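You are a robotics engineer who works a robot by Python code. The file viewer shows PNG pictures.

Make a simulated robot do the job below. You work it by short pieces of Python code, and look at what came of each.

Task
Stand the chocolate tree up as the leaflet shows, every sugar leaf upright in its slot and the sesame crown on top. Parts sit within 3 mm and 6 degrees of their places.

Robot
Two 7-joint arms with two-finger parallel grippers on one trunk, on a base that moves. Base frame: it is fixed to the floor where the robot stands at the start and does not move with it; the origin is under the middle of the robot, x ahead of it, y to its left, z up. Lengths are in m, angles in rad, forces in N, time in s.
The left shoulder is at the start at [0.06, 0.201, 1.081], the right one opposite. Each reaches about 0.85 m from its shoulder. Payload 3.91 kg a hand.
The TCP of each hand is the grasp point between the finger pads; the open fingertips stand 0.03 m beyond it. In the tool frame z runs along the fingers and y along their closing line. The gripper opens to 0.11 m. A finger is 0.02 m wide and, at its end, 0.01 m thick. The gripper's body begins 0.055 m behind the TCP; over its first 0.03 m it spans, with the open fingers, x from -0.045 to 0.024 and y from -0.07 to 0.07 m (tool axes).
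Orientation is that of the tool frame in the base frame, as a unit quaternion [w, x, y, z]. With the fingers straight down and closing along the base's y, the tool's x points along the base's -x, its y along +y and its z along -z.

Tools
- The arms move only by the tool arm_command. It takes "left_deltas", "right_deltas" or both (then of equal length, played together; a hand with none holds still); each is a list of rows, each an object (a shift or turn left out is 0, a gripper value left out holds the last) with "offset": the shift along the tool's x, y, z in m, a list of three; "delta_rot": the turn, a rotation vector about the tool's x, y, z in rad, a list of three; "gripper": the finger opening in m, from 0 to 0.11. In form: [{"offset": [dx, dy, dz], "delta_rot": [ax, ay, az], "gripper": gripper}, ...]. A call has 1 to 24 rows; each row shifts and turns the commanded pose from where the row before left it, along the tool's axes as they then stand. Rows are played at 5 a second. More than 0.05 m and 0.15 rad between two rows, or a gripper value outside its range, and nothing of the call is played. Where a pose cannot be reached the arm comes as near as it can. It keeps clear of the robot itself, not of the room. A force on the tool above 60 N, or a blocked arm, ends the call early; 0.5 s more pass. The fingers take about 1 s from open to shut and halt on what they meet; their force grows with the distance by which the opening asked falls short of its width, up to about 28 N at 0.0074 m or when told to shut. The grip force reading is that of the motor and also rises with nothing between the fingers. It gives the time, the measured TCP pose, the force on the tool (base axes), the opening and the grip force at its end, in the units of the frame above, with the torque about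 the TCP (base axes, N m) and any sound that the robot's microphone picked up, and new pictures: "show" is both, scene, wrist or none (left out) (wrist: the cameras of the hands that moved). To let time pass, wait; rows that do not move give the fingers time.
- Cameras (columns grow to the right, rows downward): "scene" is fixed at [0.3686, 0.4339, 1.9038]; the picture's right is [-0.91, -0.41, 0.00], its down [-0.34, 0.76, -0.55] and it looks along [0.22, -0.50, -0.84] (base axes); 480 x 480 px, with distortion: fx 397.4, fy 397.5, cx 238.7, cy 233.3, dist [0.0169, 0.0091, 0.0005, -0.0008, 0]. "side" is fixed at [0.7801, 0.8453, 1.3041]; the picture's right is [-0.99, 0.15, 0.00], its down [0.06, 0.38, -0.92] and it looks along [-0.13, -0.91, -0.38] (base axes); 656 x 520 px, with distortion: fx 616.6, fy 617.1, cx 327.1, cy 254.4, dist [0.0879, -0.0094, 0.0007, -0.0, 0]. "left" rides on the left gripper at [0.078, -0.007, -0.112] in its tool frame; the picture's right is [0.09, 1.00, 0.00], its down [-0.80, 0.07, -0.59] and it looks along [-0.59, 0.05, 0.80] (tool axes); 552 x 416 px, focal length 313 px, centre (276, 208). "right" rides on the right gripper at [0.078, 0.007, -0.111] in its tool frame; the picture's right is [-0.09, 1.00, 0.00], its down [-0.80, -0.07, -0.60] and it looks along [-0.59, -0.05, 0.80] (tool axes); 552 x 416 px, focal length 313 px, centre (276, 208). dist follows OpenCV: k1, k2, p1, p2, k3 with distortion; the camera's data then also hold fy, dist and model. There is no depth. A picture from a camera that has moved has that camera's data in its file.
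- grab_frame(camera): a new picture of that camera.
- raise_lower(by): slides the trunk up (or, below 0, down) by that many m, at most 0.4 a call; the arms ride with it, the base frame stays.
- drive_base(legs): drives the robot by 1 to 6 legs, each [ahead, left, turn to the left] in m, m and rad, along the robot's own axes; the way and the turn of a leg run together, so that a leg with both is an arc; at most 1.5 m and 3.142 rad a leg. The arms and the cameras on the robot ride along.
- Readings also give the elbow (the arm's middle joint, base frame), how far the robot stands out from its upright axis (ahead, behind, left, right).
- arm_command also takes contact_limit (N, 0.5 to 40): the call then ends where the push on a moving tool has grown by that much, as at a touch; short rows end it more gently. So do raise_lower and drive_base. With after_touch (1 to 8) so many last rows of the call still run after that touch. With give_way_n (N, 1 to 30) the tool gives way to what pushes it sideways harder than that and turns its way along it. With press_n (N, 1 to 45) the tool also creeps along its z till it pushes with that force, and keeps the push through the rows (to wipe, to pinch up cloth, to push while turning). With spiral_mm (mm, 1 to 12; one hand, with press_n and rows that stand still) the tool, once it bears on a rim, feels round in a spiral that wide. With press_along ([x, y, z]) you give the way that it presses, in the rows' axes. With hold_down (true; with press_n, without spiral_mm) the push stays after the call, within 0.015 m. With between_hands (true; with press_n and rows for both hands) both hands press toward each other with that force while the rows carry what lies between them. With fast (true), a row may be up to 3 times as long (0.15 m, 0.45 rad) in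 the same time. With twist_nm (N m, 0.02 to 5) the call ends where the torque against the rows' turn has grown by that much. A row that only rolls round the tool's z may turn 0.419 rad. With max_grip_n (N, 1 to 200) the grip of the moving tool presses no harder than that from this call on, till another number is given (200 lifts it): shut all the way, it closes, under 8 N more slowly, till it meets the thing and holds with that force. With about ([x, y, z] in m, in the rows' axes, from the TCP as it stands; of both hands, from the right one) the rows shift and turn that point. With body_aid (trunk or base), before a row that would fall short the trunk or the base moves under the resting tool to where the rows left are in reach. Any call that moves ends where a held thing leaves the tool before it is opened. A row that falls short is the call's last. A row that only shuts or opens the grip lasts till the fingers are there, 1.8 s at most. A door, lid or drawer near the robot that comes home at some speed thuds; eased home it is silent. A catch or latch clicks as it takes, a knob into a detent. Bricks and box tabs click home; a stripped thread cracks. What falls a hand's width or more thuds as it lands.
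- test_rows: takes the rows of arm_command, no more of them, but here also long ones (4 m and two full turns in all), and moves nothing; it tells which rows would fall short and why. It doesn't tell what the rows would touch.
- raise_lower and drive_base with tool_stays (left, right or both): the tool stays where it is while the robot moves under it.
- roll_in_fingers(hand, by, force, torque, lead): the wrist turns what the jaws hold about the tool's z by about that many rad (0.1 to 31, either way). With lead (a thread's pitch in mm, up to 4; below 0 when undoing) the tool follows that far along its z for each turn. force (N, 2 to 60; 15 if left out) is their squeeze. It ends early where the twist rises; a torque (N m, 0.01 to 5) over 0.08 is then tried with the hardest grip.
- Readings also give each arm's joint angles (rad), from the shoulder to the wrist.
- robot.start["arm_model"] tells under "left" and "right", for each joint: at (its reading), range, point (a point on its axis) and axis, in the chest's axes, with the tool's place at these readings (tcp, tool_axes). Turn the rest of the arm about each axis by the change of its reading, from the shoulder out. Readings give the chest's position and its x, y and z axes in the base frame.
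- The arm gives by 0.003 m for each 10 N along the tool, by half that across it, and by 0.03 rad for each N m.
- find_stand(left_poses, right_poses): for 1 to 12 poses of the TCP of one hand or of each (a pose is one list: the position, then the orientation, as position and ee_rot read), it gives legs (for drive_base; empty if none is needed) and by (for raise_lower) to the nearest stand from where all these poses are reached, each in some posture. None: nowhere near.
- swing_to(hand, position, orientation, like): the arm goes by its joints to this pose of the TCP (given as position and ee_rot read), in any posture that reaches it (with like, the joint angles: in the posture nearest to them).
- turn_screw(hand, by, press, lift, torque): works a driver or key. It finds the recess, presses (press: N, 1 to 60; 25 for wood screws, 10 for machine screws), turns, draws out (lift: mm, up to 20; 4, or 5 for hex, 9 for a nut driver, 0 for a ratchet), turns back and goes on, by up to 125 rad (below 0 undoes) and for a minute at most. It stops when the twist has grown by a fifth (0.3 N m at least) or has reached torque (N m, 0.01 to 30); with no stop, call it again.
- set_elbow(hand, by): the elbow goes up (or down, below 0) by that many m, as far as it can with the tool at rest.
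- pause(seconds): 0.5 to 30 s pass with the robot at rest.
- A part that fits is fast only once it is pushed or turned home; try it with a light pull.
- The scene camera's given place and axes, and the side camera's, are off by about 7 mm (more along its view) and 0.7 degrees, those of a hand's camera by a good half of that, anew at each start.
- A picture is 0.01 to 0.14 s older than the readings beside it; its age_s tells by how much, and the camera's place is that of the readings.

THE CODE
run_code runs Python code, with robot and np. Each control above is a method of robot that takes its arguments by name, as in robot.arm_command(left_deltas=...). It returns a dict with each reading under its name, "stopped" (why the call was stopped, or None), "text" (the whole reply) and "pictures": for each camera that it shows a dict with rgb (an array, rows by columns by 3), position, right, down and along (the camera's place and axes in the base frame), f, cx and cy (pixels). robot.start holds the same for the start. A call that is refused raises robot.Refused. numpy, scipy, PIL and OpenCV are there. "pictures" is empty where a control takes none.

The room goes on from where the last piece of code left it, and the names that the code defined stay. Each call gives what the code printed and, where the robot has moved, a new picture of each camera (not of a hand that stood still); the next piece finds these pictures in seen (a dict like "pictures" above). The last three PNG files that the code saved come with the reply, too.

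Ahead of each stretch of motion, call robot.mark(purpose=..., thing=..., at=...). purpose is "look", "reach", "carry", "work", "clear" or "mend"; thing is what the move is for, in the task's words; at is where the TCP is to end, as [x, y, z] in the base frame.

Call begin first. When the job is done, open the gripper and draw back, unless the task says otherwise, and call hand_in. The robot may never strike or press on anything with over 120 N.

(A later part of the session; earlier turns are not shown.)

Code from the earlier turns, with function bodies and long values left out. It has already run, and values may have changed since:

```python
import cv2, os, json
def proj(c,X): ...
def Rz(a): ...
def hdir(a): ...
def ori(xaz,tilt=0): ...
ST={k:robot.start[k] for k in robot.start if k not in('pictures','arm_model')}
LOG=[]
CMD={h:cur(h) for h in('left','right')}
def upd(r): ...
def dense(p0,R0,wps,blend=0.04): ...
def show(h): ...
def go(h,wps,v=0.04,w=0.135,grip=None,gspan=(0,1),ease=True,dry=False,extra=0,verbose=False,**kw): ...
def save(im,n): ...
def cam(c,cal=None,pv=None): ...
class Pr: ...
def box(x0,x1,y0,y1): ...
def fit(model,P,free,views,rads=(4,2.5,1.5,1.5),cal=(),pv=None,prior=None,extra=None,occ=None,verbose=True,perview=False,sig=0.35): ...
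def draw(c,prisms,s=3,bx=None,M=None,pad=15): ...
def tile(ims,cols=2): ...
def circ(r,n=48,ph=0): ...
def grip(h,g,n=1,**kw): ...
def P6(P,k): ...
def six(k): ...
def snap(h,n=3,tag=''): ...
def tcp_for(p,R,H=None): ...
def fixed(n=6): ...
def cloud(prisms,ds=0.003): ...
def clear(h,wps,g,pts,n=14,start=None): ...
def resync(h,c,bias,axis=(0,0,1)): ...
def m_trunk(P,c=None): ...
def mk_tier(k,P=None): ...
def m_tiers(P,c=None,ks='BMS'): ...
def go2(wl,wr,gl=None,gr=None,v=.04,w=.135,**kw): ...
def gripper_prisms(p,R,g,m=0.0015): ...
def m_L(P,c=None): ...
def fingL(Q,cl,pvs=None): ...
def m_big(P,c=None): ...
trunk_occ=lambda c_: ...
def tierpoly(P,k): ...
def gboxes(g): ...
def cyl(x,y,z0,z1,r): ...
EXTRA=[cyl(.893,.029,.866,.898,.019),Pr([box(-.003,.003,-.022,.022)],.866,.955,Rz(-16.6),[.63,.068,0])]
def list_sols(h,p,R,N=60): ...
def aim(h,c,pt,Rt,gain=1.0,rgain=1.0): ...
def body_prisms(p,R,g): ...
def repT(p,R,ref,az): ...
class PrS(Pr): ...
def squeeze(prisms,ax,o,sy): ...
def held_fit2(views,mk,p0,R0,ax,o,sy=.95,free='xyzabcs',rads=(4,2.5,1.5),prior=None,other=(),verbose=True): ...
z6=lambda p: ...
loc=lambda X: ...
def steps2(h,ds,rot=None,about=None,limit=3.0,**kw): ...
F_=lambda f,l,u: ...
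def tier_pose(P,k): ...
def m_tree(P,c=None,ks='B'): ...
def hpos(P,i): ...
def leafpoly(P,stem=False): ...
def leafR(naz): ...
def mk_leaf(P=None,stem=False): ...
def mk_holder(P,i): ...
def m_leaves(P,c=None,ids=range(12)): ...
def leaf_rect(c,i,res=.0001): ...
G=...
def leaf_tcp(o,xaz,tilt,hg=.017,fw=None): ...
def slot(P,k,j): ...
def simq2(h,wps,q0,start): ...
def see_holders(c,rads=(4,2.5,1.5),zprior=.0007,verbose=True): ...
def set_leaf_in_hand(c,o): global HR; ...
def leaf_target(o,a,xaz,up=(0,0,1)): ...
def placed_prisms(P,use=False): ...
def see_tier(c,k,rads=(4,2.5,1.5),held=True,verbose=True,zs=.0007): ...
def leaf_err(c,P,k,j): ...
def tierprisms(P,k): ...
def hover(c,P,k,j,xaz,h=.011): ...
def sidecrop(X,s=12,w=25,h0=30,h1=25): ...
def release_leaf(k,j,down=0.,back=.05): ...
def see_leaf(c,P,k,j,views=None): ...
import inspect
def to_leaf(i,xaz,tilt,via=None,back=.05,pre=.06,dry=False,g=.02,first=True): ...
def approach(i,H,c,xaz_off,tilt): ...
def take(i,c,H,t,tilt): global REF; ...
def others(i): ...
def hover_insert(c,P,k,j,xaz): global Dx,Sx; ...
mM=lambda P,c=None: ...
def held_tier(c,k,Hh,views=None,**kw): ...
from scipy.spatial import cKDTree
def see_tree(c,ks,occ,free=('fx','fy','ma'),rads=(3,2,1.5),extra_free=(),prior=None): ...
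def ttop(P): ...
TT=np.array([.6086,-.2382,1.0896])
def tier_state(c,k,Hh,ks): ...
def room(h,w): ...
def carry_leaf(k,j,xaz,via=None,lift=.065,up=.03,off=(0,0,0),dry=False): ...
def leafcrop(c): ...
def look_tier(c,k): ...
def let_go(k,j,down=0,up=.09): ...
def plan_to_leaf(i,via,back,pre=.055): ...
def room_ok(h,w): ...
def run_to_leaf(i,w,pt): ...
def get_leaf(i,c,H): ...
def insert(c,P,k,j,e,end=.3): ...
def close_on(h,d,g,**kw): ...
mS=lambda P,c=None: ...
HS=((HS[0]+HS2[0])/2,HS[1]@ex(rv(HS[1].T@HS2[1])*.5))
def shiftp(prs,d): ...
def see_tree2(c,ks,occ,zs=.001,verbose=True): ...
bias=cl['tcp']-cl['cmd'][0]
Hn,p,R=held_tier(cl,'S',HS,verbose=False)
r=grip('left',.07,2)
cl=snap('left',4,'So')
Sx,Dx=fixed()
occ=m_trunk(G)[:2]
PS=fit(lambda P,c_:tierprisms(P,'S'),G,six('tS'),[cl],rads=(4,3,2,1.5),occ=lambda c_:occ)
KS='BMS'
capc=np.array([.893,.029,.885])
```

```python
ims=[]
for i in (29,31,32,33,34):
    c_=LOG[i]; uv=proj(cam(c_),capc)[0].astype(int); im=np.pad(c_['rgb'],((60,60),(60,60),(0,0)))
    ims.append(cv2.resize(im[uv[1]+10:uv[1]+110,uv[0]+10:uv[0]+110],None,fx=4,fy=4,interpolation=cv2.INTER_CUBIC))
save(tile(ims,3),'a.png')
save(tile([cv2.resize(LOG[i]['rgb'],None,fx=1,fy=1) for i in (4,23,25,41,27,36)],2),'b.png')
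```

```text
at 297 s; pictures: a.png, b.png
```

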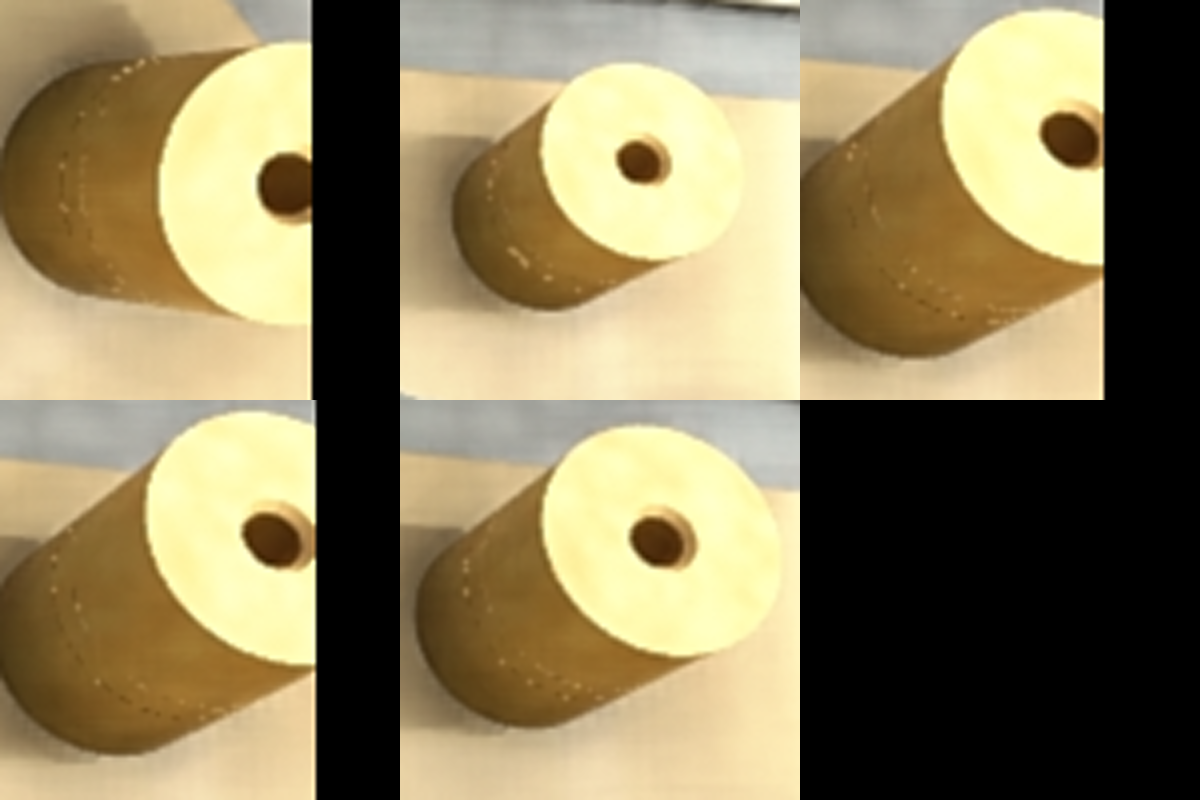

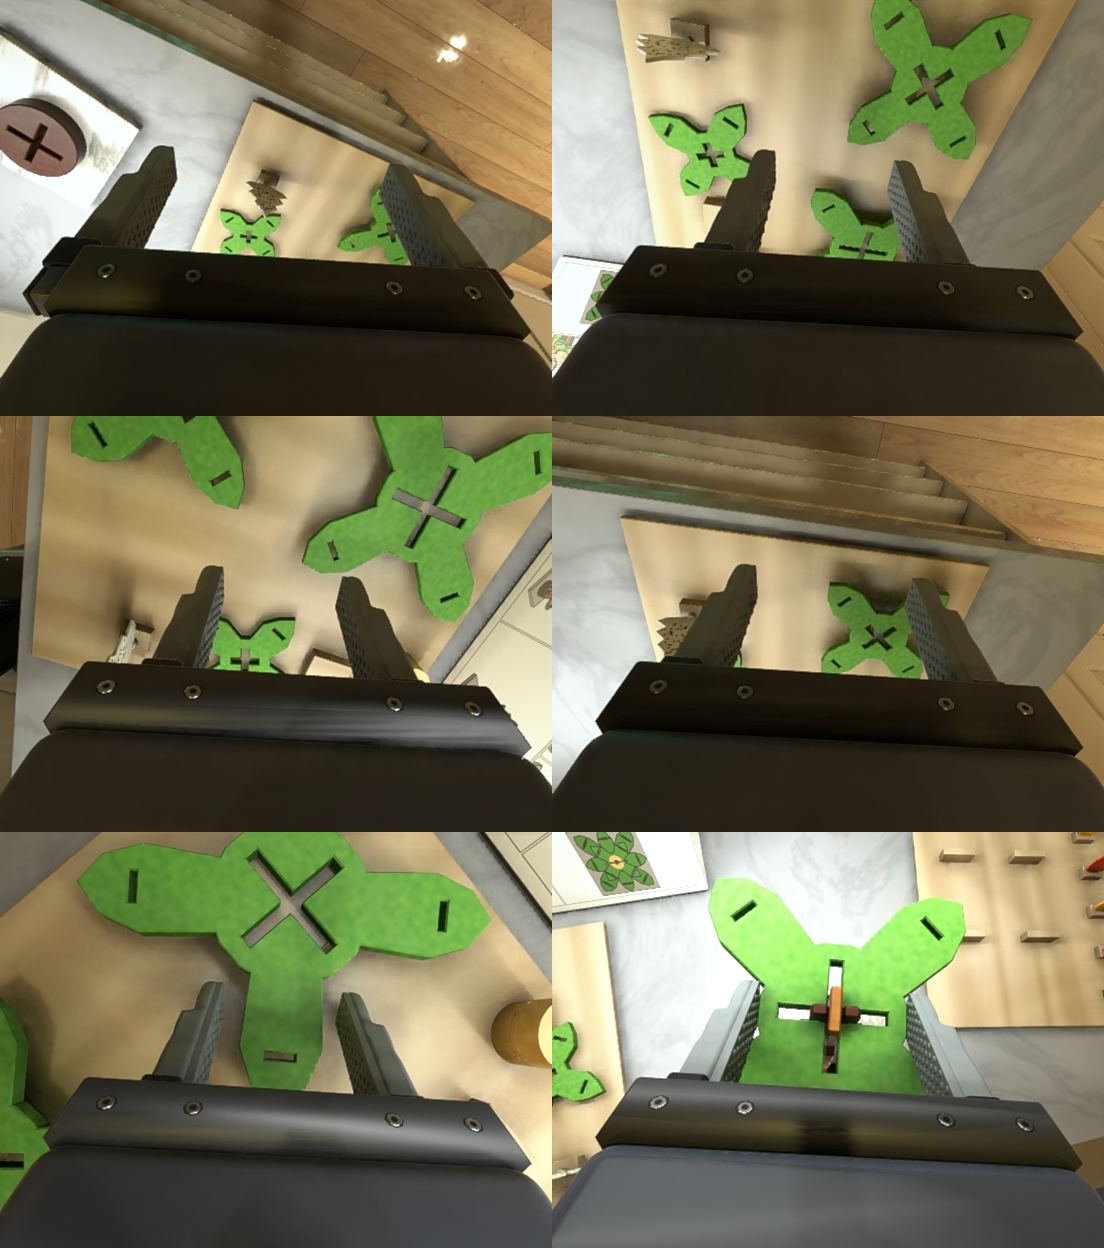

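```python
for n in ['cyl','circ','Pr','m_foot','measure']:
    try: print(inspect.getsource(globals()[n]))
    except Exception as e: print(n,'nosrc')
Rv=None
for tl in (10,15,20,25,30):
    R_=ori(185,tl); p_=np.array([.893,.029,.880])-.03*R_[:,2]
    w=[(CMD['left'][0]+[0,0,.05],CMD['left'][1]),(np.array([.72,-.07,1.1]),ori(205,tl/2)),(p_-.06*R_[:,2],R_),(p_,R_)]
    print(tl,simq2('left',w,ST['left_joint angles'],CMD['left'])[1])
```

```text
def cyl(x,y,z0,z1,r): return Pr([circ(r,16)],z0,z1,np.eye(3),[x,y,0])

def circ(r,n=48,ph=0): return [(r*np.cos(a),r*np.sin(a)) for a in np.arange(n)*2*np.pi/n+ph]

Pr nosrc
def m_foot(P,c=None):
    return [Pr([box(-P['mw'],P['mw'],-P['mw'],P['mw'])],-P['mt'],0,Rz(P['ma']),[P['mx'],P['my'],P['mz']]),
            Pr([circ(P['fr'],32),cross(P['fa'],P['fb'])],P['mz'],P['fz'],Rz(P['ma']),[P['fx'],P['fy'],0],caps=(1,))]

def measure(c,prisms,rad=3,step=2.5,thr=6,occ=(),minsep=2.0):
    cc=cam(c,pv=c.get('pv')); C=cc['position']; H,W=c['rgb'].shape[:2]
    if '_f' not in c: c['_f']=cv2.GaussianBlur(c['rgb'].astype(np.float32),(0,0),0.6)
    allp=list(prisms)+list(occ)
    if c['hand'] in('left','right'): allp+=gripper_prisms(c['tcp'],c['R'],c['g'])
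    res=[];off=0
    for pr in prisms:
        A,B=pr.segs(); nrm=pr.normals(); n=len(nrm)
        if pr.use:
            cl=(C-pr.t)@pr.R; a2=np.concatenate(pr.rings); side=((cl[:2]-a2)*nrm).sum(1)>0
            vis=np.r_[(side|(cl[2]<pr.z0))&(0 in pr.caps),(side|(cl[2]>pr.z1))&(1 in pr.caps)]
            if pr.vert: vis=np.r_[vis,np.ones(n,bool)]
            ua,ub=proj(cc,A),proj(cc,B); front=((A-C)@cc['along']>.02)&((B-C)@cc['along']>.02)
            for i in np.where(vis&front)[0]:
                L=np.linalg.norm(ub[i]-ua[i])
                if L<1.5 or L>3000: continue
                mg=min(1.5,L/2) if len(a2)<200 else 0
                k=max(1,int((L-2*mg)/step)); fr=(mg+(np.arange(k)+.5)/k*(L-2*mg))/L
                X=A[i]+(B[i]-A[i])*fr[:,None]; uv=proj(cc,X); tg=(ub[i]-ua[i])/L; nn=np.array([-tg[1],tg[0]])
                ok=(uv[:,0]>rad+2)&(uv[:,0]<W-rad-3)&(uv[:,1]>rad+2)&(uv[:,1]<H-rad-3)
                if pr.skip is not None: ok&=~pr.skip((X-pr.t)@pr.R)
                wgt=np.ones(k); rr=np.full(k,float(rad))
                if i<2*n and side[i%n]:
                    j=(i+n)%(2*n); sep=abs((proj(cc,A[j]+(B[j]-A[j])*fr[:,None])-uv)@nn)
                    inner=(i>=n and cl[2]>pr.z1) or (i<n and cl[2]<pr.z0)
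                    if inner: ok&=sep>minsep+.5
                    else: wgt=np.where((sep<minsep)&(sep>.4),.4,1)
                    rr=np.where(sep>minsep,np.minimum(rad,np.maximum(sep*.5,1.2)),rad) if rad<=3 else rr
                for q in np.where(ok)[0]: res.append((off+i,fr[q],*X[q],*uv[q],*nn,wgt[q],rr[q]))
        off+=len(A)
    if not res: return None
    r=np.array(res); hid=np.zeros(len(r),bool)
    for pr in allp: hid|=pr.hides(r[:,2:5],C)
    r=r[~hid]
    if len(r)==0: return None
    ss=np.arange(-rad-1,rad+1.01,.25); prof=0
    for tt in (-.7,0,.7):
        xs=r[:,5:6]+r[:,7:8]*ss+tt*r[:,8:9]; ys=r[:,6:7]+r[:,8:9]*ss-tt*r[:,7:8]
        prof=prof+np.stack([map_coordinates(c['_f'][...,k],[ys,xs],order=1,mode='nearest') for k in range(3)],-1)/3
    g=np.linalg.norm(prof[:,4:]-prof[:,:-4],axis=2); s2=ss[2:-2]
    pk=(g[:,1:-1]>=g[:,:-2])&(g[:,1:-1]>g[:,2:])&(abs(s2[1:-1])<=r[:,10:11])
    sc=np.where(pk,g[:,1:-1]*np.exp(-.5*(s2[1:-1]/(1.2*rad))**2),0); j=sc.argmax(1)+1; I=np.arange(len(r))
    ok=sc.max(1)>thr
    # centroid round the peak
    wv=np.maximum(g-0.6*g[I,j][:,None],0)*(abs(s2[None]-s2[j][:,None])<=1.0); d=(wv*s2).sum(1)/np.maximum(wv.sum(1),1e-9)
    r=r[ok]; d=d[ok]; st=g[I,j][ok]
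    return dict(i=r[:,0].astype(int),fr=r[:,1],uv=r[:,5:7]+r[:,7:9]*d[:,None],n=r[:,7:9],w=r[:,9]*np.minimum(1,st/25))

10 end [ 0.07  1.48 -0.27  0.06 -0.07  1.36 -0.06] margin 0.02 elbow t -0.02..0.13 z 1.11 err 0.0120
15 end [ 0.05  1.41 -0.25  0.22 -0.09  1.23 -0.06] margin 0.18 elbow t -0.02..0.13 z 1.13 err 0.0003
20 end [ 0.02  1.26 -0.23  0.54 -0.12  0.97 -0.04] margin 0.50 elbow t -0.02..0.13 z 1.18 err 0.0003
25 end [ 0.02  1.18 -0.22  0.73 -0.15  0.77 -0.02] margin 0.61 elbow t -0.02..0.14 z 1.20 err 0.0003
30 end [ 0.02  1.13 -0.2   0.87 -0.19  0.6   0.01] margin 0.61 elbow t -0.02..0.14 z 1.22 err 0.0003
at 297 s; pictures: none, as the robot has not moved
```

```python
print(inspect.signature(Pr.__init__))
G.update(dict(Cr=.019,Ch=.032,Cq=.005,Cx=.893,Cy=.029,Cz=.8665))
def mk_cap(P,R,t,c=None,n=28):
    out=[Pr([circ(P['Cr']*1.004,n)],0,P['Ch'],R,t,vert=False),Pr([circ(P['Cq']*1.02,10)],P['Ch']-.0001,P['Ch']+.00001,R,t,caps=(1,),vert=False)]
    if c is not None:
        C=(cam(c,pv=c.get('pv'))['position']-t)@R; d=np.hypot(*C[:2])
        if d>P['Cr']*1.3:
            a=np.arctan2(C[1],C[0]); b=np.arccos(P['Cr']/d); r=P['Cr']*1.005
            out.append(Pr([[(r*np.cos(a+b),r*np.sin(a+b)),(r*np.cos(a-b),r*np.sin(a-b)),(0,0)]],0.001,P['Ch']-.001,R,t,caps=()))
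    return out
mC=lambda P,c=None: mk_cap(P,np.eye(3),np.array([P['Cx'],P['Cy'],P['Cz']]),c)
V=[LOG[i] for i in (29,31,32,33,34)]
for c_ in V: c_['pv']=None
PC=fit(mC,G,['Cx','Cy','Cz','Cr','Ch','Cq'],V+[Dx],rads=(6,4,2.5,1.5),perview=True,pv=(.0006,.002),prior={'Cz':(.8665,.0007)})
save(tile([draw(c_,mC(PC,c_),400) for c_ in V+[Dx]],3),'a.png')
```

```text
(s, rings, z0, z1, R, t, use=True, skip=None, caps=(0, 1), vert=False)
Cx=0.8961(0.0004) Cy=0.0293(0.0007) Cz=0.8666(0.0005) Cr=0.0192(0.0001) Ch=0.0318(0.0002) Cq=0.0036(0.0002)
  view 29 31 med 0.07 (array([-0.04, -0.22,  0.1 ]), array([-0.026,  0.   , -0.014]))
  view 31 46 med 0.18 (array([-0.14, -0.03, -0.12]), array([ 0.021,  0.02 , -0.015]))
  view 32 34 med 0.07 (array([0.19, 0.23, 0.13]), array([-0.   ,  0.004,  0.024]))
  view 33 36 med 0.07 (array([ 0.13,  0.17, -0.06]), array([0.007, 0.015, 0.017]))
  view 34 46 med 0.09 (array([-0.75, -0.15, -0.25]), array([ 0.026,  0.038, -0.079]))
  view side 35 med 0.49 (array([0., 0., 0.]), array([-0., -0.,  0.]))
at 297 s; pictures: a.png
```

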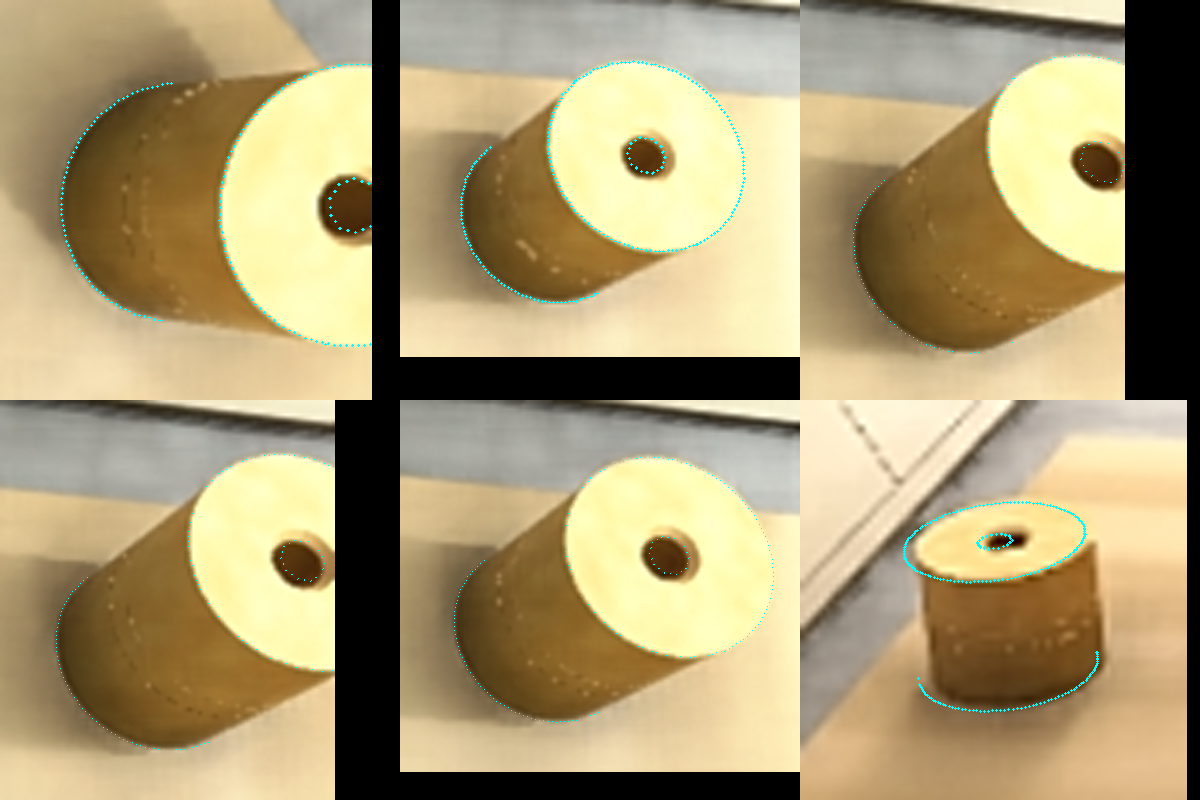

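```python
for k in ['Cx','Cy','Cz','Cr','Ch']: G[k]=PC[k]
G['Cq']=.0047
def mk_cap(P,R,t,c=None,n=28,hole=True):
    out=[Pr([circ(P['Cr']*1.004,n)],0,P['Ch'],R,t)]
    if hole: out.append(Pr([circ(P['Cq']*1.02,10)],P['Ch']-.0001,P['Ch']+.00001,R,t,caps=(1,)))
    if c is not None:
        C=(cam(c,pv=c.get('pv'))['position']-t)@R; d=np.hypot(*C[:2])
        if d>P['Cr']*1.3:
            a=np.arctan2(C[1],C[0]); b=np.arccos(P['Cr']/d); r=P['Cr']*1.005
            out.append(Pr([[(r*np.cos(a+b),r*np.sin(a+b)),(r*np.cos(a-b),r*np.sin(a-b)),(0,0)]],0.001,P['Ch']-.001,R,t,caps=(),vert=True))
    return out
mC=lambda P,c=None: mk_cap(P,np.eye(3),np.array([P['Cx'],P['Cy'],P['Cz']]),c,hole=False)
RC=ori(185,22)
def cap_tcp(o,R=RC): return np.array(o)+[0,0,.0145]+hdir(5)*.003-.03*R[:,2],R
pc,_=cap_tcp([G['Cx']-.001,G['Cy'],G['Cz']]); p0,R0=CMD['left']
w=[(p0+[0,0,.055],R0,.02),(np.array([.72,-.10,1.12]),ori(208,8),.08),(pc-.055*RC[:,2],RC)]
obs=cloud(m_tree(G,ks=KS)+placed_prisms(G)+EXTRA[1:]+[Pr([box(-.025,.025,-.025,.025)],.866,.885,Rz(-16.5),[.81,.035,0])])
clear('left',w+[(pc,RC)],.066,obs); room('left',w+[(pc,RC)]); print(simq2('left',w+[(pc,RC)],ST['left_joint angles'],CMD['left'])[1]); go('left',w,dry=True)
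robot.mark(purpose='reach',thing='cap',at=pc.tolist())
go('left',w,grip=.06,gspan=(.4,1))
cl=snap('left',4,'Cpre'); cl['pv']=None; Sx,Dx=fixed()
PC=fit(mC,G,['Cx','Cy','Cz'],[cl],rads=(6,4,2.5,1.5),perview=True,prior={'Cz':(.8667,.0007)})
save(draw(cl,mC(PC,cl),600,pad=25),'a.png')
```

```text
clear mm [  0  24  38  41  52  77 106 112 112 104  80  57  42  39] worst box 10
room: wall 0.539 shelf 0.086
end [ 0.02  1.25 -0.23  0.57 -0.12  0.92 -0.04] margin 0.53 elbow t -0.02..0.14 z 1.18 err 0.0002
14 rows
every row is in reach
left t 300.2 p [0.8691 0.027  0.958 ] err mm [ 2.8  0.2 -1.9] deg [-0.16  0.07 -0.01] F [0.5, -0.6, 0.1] M [-0.02, 0.04, 0.01] g 0.0608 0.0 q [-0.02  1.09 -0.23  0.74 -0.14  0.91 -0.02] el [0.4881, -0.0101, 1.2353] stop None
snap 120 left Cpre cam in tool [  77.71   -6.84 -111.23]
   fused - cmd [ 2.74  0.13 -1.84] [-0.19  0.04  0.03]
Cx=0.8973(0.0004) Cy=0.0290(0.0001) Cz=0.8661(0.0005)
  view 120 63 med 0.2
at 300 s; pictures: scene, left, side, a.png
```

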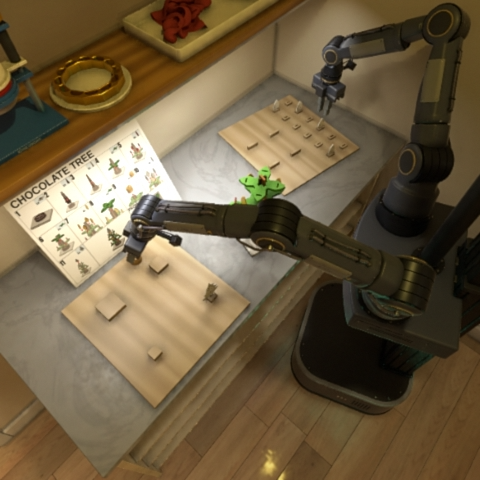

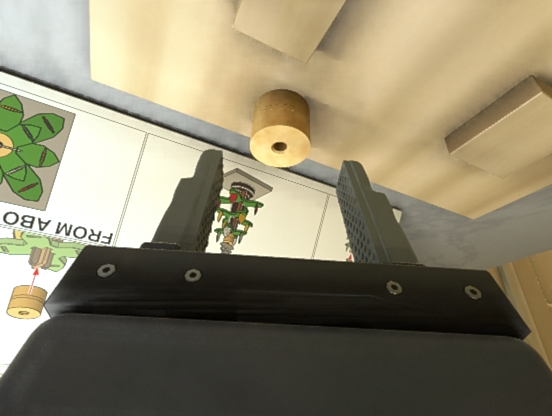

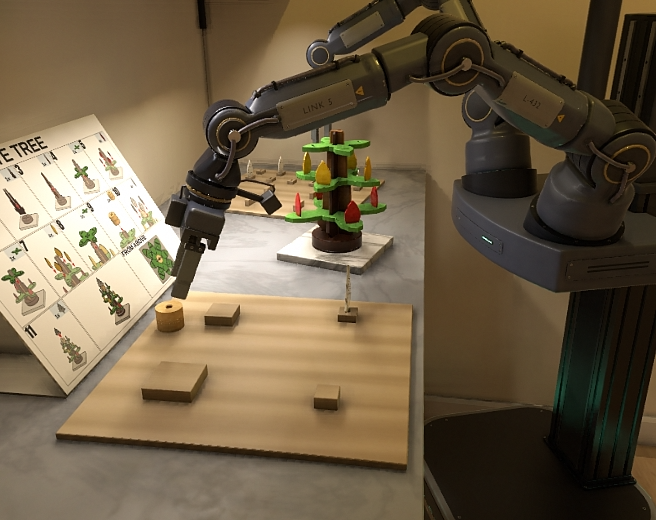

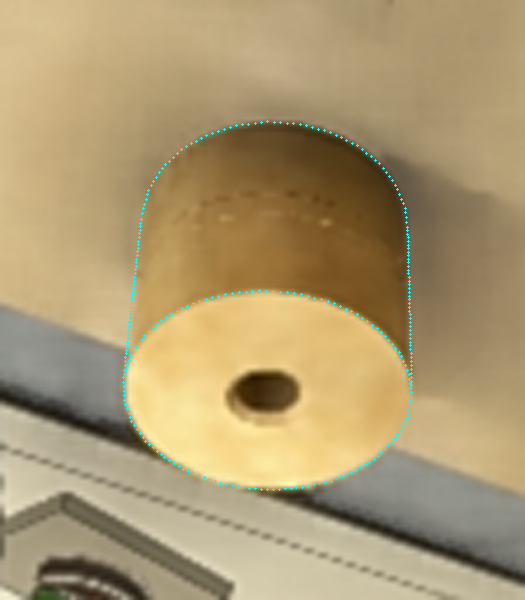

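```python
oC=np.array([PC['Cx'],PC['Cy'],PC['Cz']])
go('left',[aim('left',cl,*cap_tcp(oC))],v=.022)
cl=snap('left',4,'Cat'); cl['pv']=None; Sx,Dx=fixed()
PC=fit(mC,PC,['Cx','Cy','Cz'],[cl],rads=(4,2.5,1.5),perview=True,prior={'Cz':(.8665,.0007)})
oC=np.array([PC['Cx'],PC['Cy'],PC['Cz']]); d=cl['R'].T@(cap_tcp(oC)[0]-cl['tcp']); print('to go in tool mm',np.round(d*1e3,2))
save(draw(cl,mC(PC,cl),600,pad=35),'a.png'); save(cv2.resize(np.rot90(LOG[120]['rgb'][80:330,0:130],2).copy(),None,fx=4,fy=4,interpolation=cv2.INTER_CUBIC),'b.png')
```

```text
left t 301.6 p [0.8872 0.0291 0.9097] err mm [ 0.8  0.9 -0.5] deg [-0.34  0.11  0.02] F [0.4, -0.3, 0.2] M [0.0, -0.04, 0.0] g 0.0608 0.0 q [ 0.02  1.24 -0.22  0.58 -0.13  0.91 -0.03] el [0.5107, -0.0116, 1.1839] stop None
snap 121 left Cat cam in tool [  77.37   -7.68 -110.66]
   fused - cmd [ 1.09  0.51 -0.71] [-0.38  0.08  0.09]
Cx=0.8970(0.0004) Cy=0.0307(0.0001) Cz=0.8664(0.0003)
  view 121 82 med 0.22 
to go in tool mm [-1.02  1.13  1.27]
at 302 s; pictures: scene, left, side, a.png, b.png
```

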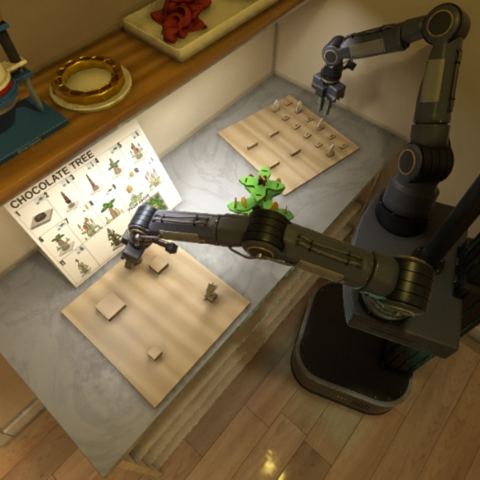

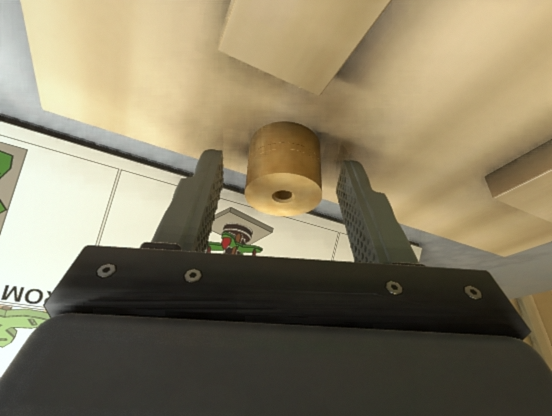

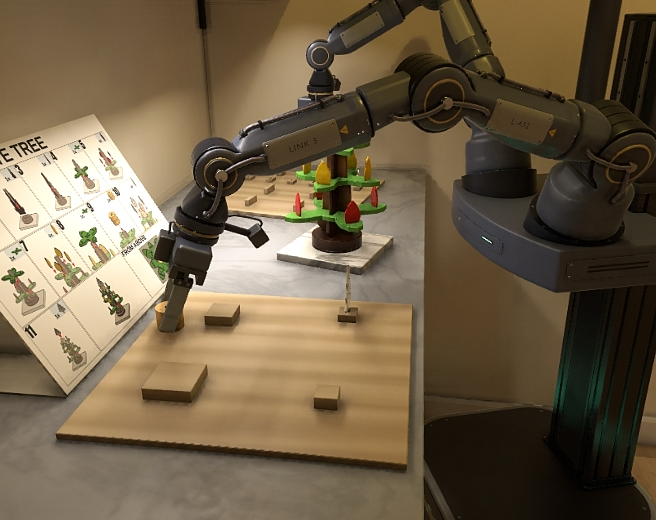

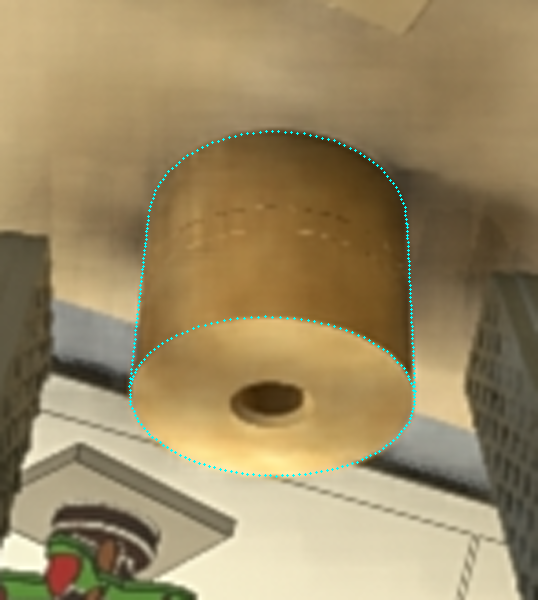

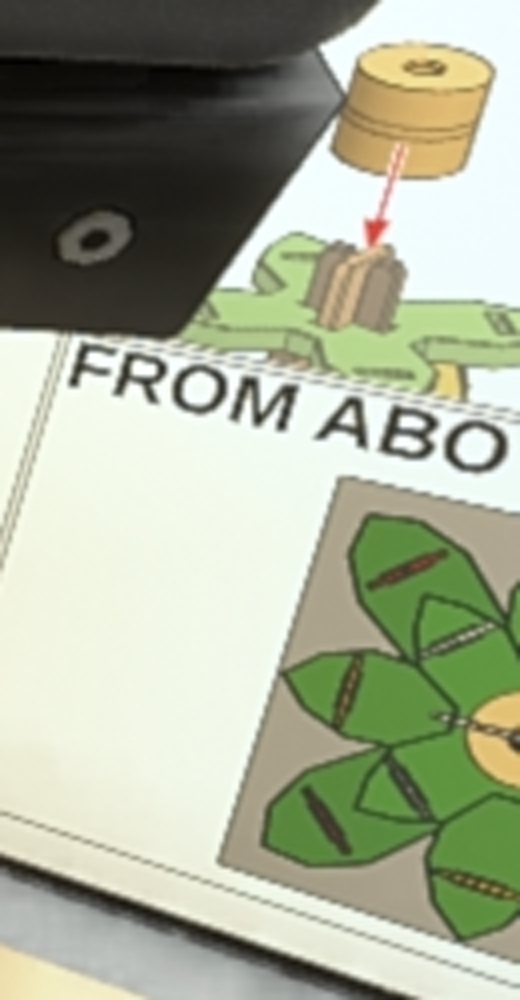

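```python
r=close_on('left',d,.03,max_grip_n=10)
cl=snap('left',4,'Cg'); cl['pv']=None
def held_cap(c,Hh,free='xyz',views=None,prior=None):
    p0=c['tcp']+c['R']@Hh[0]; R0=c['R']@Hh[1]; P={'h'+s:0. for s in 'xyzabc'}
    def pose_(P): d,E=P6(P,'h'); return p0+R0@d,R0@E
    P=fit(lambda P,c_:mk_cap(G,*pose_(P)[::-1],c_,hole=False),P,['h'+s for s in free],views or [c],rads=(3,2,1.5),perview=True,prior={'h'+k:v for k,v in (prior or {}).items()})
    p,R=pose_(P); Hn=(c['R'].T@(p-c['tcp']),c['R'].T@R); print('held',np.round(Hn[0]*1e3,2),'tilt world',np.round(np.degrees(R[:2,2]),2)); return Hn,p,R
HC=(cl['R'].T@(oC-cl['tcp']),cl['R'].T)
HC,p,R=held_cap(cl,HC,prior={'z':(0,.0007)}); REFC=cl
TTc=np.array([.6088,-.2382,1.0896])
hov=tcp_for(TTc+[0,0,.012],np.eye(3),HC); p0,R0=CMD['left']
w=[(p0+[0,0,.05],R0,.03),(np.array([.76,-.06,1.10]),R0,.1),(hov[0]+[.025,.06,.02],R0,.04),(hov[0],hov[1])]
obs=cloud(m_tree(G,ks=KS)+placed_prisms(G)+EXTRA[1:]+[Pr([box(-.025,.025,-.025,.025)],.866,.885,Rz(-16.5),[.81,.035,0])])
clear('left',w+[(hov[0]-[0,0,.026],hov[1])],.04,obs); room('left',w); print(simq2('left',w,ST['left_joint angles'],CMD['left'])[1]); go('left',w,dry=True)
tp=cloud([Pr([circ(.0192,16)],0,.032,HC[1],HC[0])])[::3]; T=cKDTree(obs); print('cap clearance',np.round([T.query(p+tp@R.T)[0].min()*1e3 for p,R,_ in dense(p0,R0,w)[::10]]))
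```

```text
left t 303.2 p [0.8892 0.0293 0.9075] err mm [ 1.5 -0.1 -2. ] deg [0.08 0.13 0.22] F [0.5, -0.3, 0.6] M [0.03, -0.02, 0.01] g 0.0425 0.2 q [ 0.02  1.25 -0.22  0.57 -0.14  0.92 -0.03] el [0.5107, -0.014, 1.1843] stop None
mean F [-0.21, 0.12, -0.31]
snap 122 left Cg cam in tool [  78.66   -8.38 -112.15]
   fused - cmd [ 0.96 -1.09 -1.67] [0.11 0.11 0.19]
hx=-0.0009(0.0004) hy=-0.0003(0.0001) hz=-0.0001(0.0003)
  view 122 78 med 0.24 
held [ 8.5   1.12 41.33] tilt world [0. 0.]
clear mm [ 40  55  70  90 116 124 115 109  89  68  60  39  26   9] worst box 7
room: wall 0.536 shelf 0.091
end [-0.94  0.44 -0.33  1.62 -0.44  1.04  0.82] margin 0.52 elbow t 0.01..0.14 z 1.18 err 0.0003
15 rows
every row is in reach
cap clearance [ 39.  40.  39.  39.  41.  44.  47.  61.  80. 103. 127. 151. 142. 122. 104.  82.  66.  56.  45.  36.  28.  22.  19.  16.  14.]
at 303 s; pictures: scene, left, side
```

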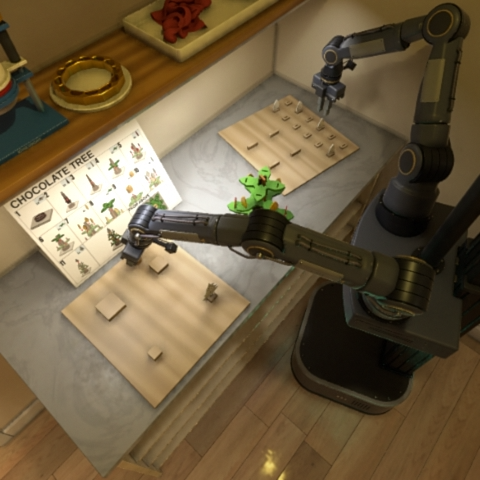

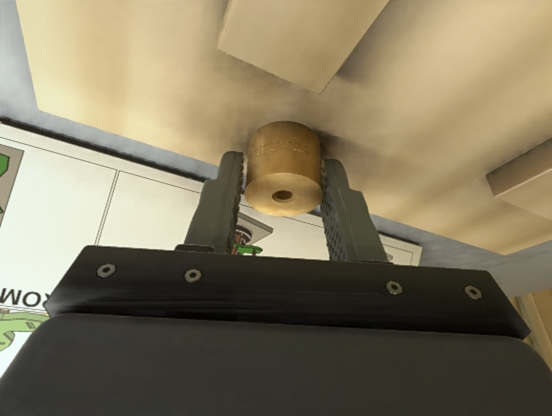

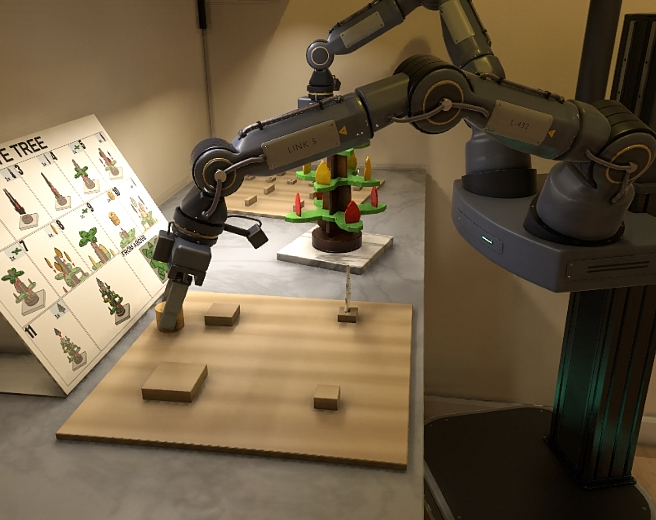

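```python
r=upd(robot.pause(seconds=.6)); show('left')
cl=snap('left',4,'Cg2'); cl['pv']=None
HC,p,R=held_cap(cl,HC,prior={'z':(0,.0007)}); REFC=cl
save(draw(cl,mk_cap(G,R,p,cl),600,pad=35),'a.png')
```

```text
left t 304.0 p [0.8887 0.0281 0.9089] err mm [ 1.  -1.3 -0.6] deg [0.19 0.36 0.24] F [0.0, -1.1, 0.9] M [0.0, 0.01, -0.02] g 0.037 8.1 q [ 0.02  1.25 -0.22  0.56 -0.14  0.92 -0.03] el [0.5107, -0.014, 1.1843] stop None
snap 123 left Cg2 cam in tool [  78.11   -6.78 -108.55]
   fused - cmd [ 1.27 -1.38 -1.88] [0.16 0.35 0.26]
hx=0.0000(0.0004) hy=-0.0013(0.0002) hz=0.0001(0.0004)
  view 123 47 med 0.18 
held [ 8.54 -0.21 41.17] tilt world [ 0.25 -0.05]
at 304 s; pictures: scene, side, a.png
```

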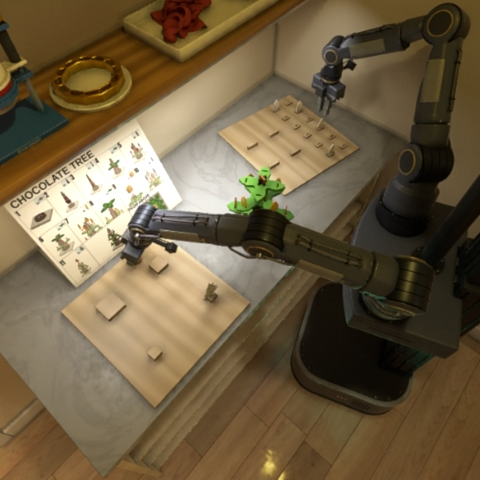

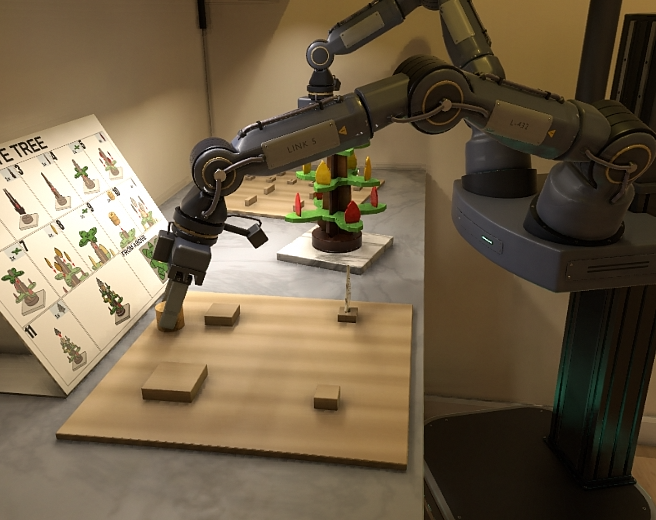

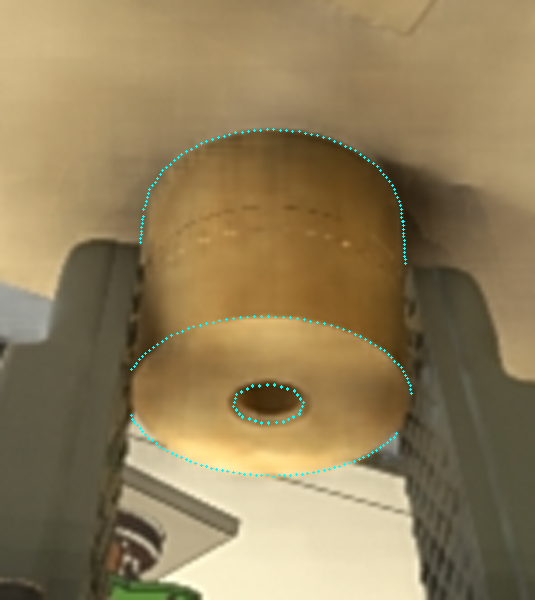

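```python
HC=(HC[0],cl['R'].T)
hov=tcp_for(TTc+[0,0,.015],np.eye(3),HC); p0,R0=CMD['left']
w=[(p0+[0,0,.05],R0,.03),(np.array([.76,-.06,1.10]),R0,.1),(hov[0]+[.03,.06,.018],R0,.04),(hov[0],hov[1])]
robot.mark(purpose='carry',thing='cap',at=(hov[0]-[0,0,.028]).tolist())
go('left',w,v=.036)
cl=snap('left',4,'Ch'); cl['pv']=None; Sx,Dx=fixed(); Dx['pv']=None
HC2,p,R=held_cap(cl,HC,free='xyzab',prior={'z':(0,.0005),'x':(0,.0005),'a':(0,1),'b':(0,1)})
occ=mk_cap(G,R,p,hole=False)
for o_ in occ: o_.use=False
dT=see_tree2(cl,'BMS',occ); print('cap - trunk top',np.round((p-(np.array([.6086,-.2384,1.0896])+dT))*1e3,2))
save(draw(cl,shiftp(m_tree(G,ks='')[:2]+tierprisms(G,'S')+tierprisms(G,'M'),dT)+mk_cap(G,R,p,cl),4,bx=(160,10,410,240)),'a.png'); save(sidecrop(TT,12,45,40,30),'b.png')
```

```text
left t 307.7 p [ 0.6033 -0.2406  1.1454] err mm [ 1.8 -1.7 -0.6] deg [-0.2  -0.12 -0.06] F [0.7, -0.3, 0.0] M [0.0, 0.0, -0.03] g 0.0369 8.3 q [-0.93  0.43 -0.32  1.62 -0.44  1.05  0.82] el [0.2763, -0.0719, 1.4123] stop None
snap 124 left Ch cam in tool [  78.93   -6.05 -112.08]
   fused - cmd [ 0.99 -1.42 -0.36] [-0.19 -0.16 -0.04]
hx=0.0001(0.0003) hy=0.0009(0.0003) hz=-0.0002(0.0003) ha=0.6950(0.4215) hb=0.5228(0.3256)
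  view 124 49 med 0.23 
held [ 8.49  0.68 41.45] tilt world [ 0.36 -0.5 ]
x=0.0014(0.0001) y=-0.0004(0.0000) z=0.0004(0.0002)
  view 124 486 med 0.31 
cap - trunk top [ 0.01 -0.02 14.02]
at 308 s; pictures: scene, left, side, a.png, b.png
```

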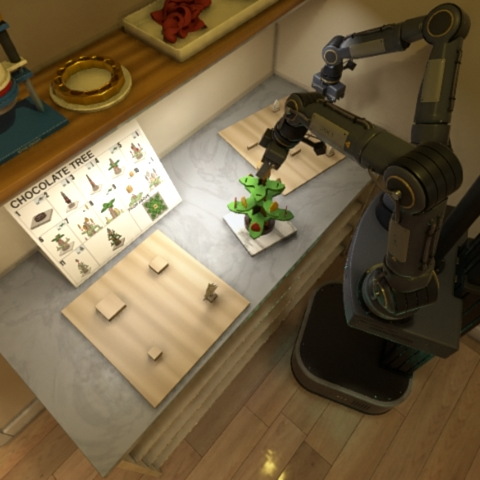

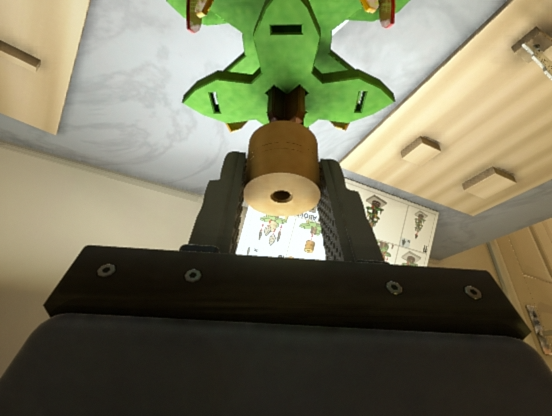

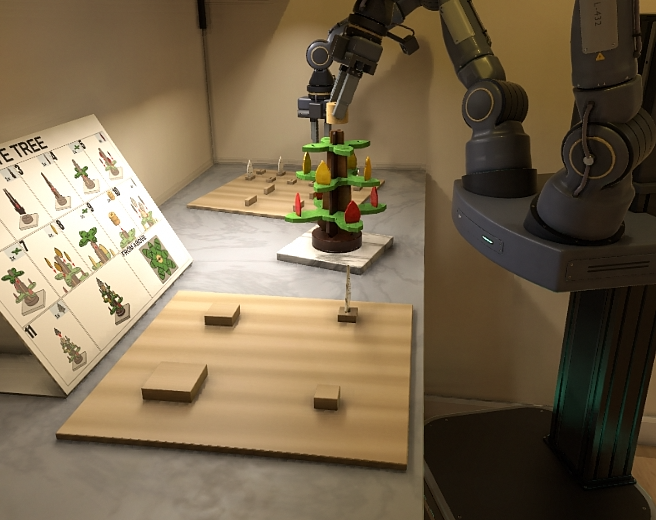

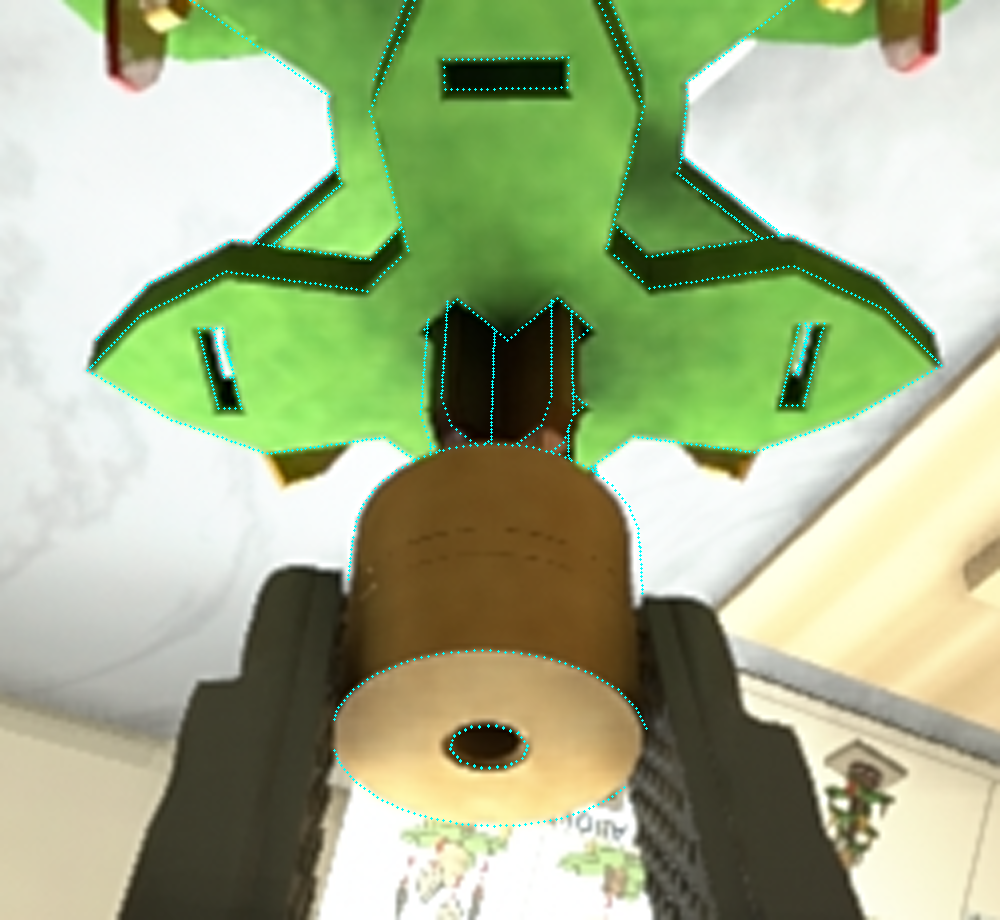

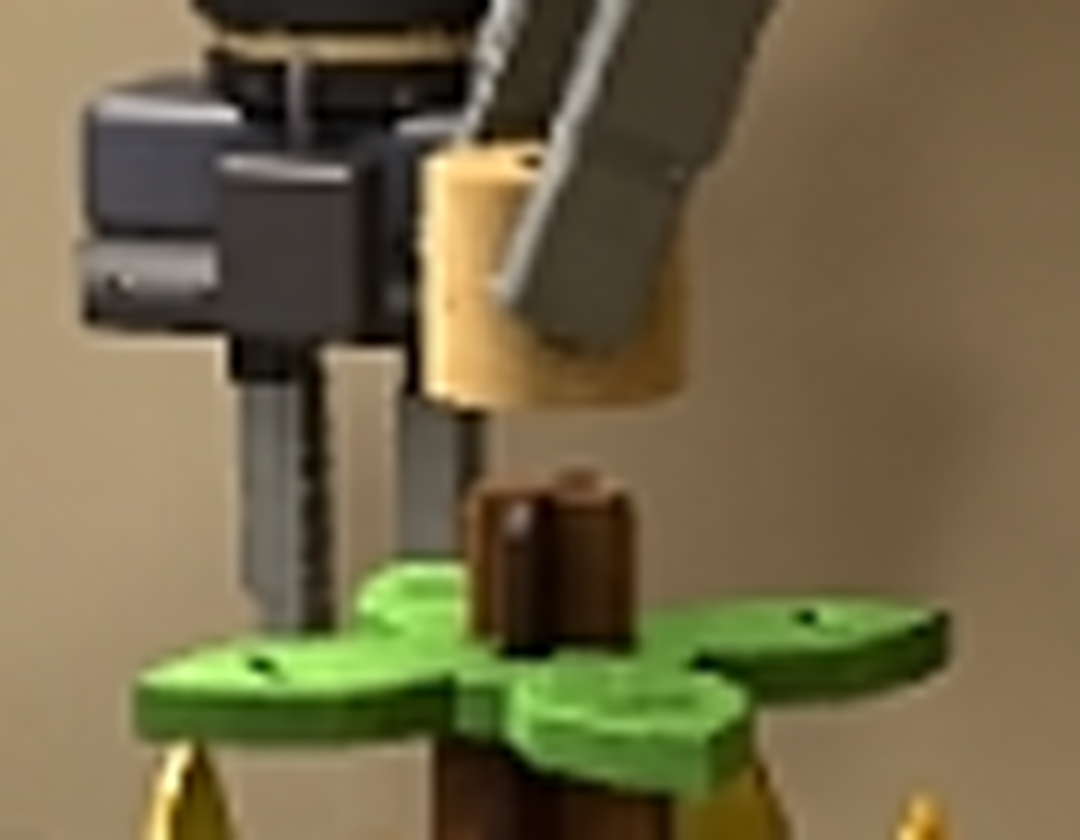

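```python
bias=cl['tcp']-cl['cmd'][0]
r=steps2('left',[[.18,.25,-3],[.18,.25,-3.5],[0,0,-3],[0,0,-2]]+[[0,0,-1.5]]*4+[[0,0,-2]]*3+[[0,0,-1.1]]*7,limit=2.5)
cl=snap('left',4,'Ci'); cl['pv']=None; Sx,Dx=fixed(); Dx['pv']=None
if r['stopped']: resync('left',cl,bias)
p=cl['tcp']+cl['R']@HC[0]; print('cap bottom',np.round(p,4),'depth',round(1.0896-p[2],4))
save(tile([cv2.resize(c_['rgb'][90:230,220:350],None,fx=4,fy=4,interpolation=cv2.INTER_CUBIC) for c_ in (LOG[124],cl)]),'a.png'); save(sidecrop(TT,12,45,40,30),'b.png')
```

```text
left t 311.6 p [ 0.6005 -0.2401  1.1168] err mm [-1.4 -1.7  2. ] deg [-0.18 -0.12 -0.17] F [0.5, -0.1, -0.7] M [0.0, 0.01, -0.02] g 0.0369 8.6 q [-0.92  0.45 -0.33  1.68 -0.45  0.96  0.84] el [0.2841, -0.0748, 1.4136] stop stopped in row 17 (left hand): the force on the tool changed by as much as was asked; the commanded pose now lies on the row's line, as far along as the tool got
stopped in row 17 (left hand): the force on the tool changed by as much as was asked; the commanded pose now lies on the row's line, as far along as the tool got
snap 125 left Ci cam in tool [  75.06   -6.   -110.86]
   fused - cmd [-0.18 -1.16  2.36] [-0.2  -0.15 -0.11]
cap bottom [ 0.6091 -0.239   1.0758] depth 0.0138
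at 312 s; pictures: scene, left, side, a.png, b.png
```

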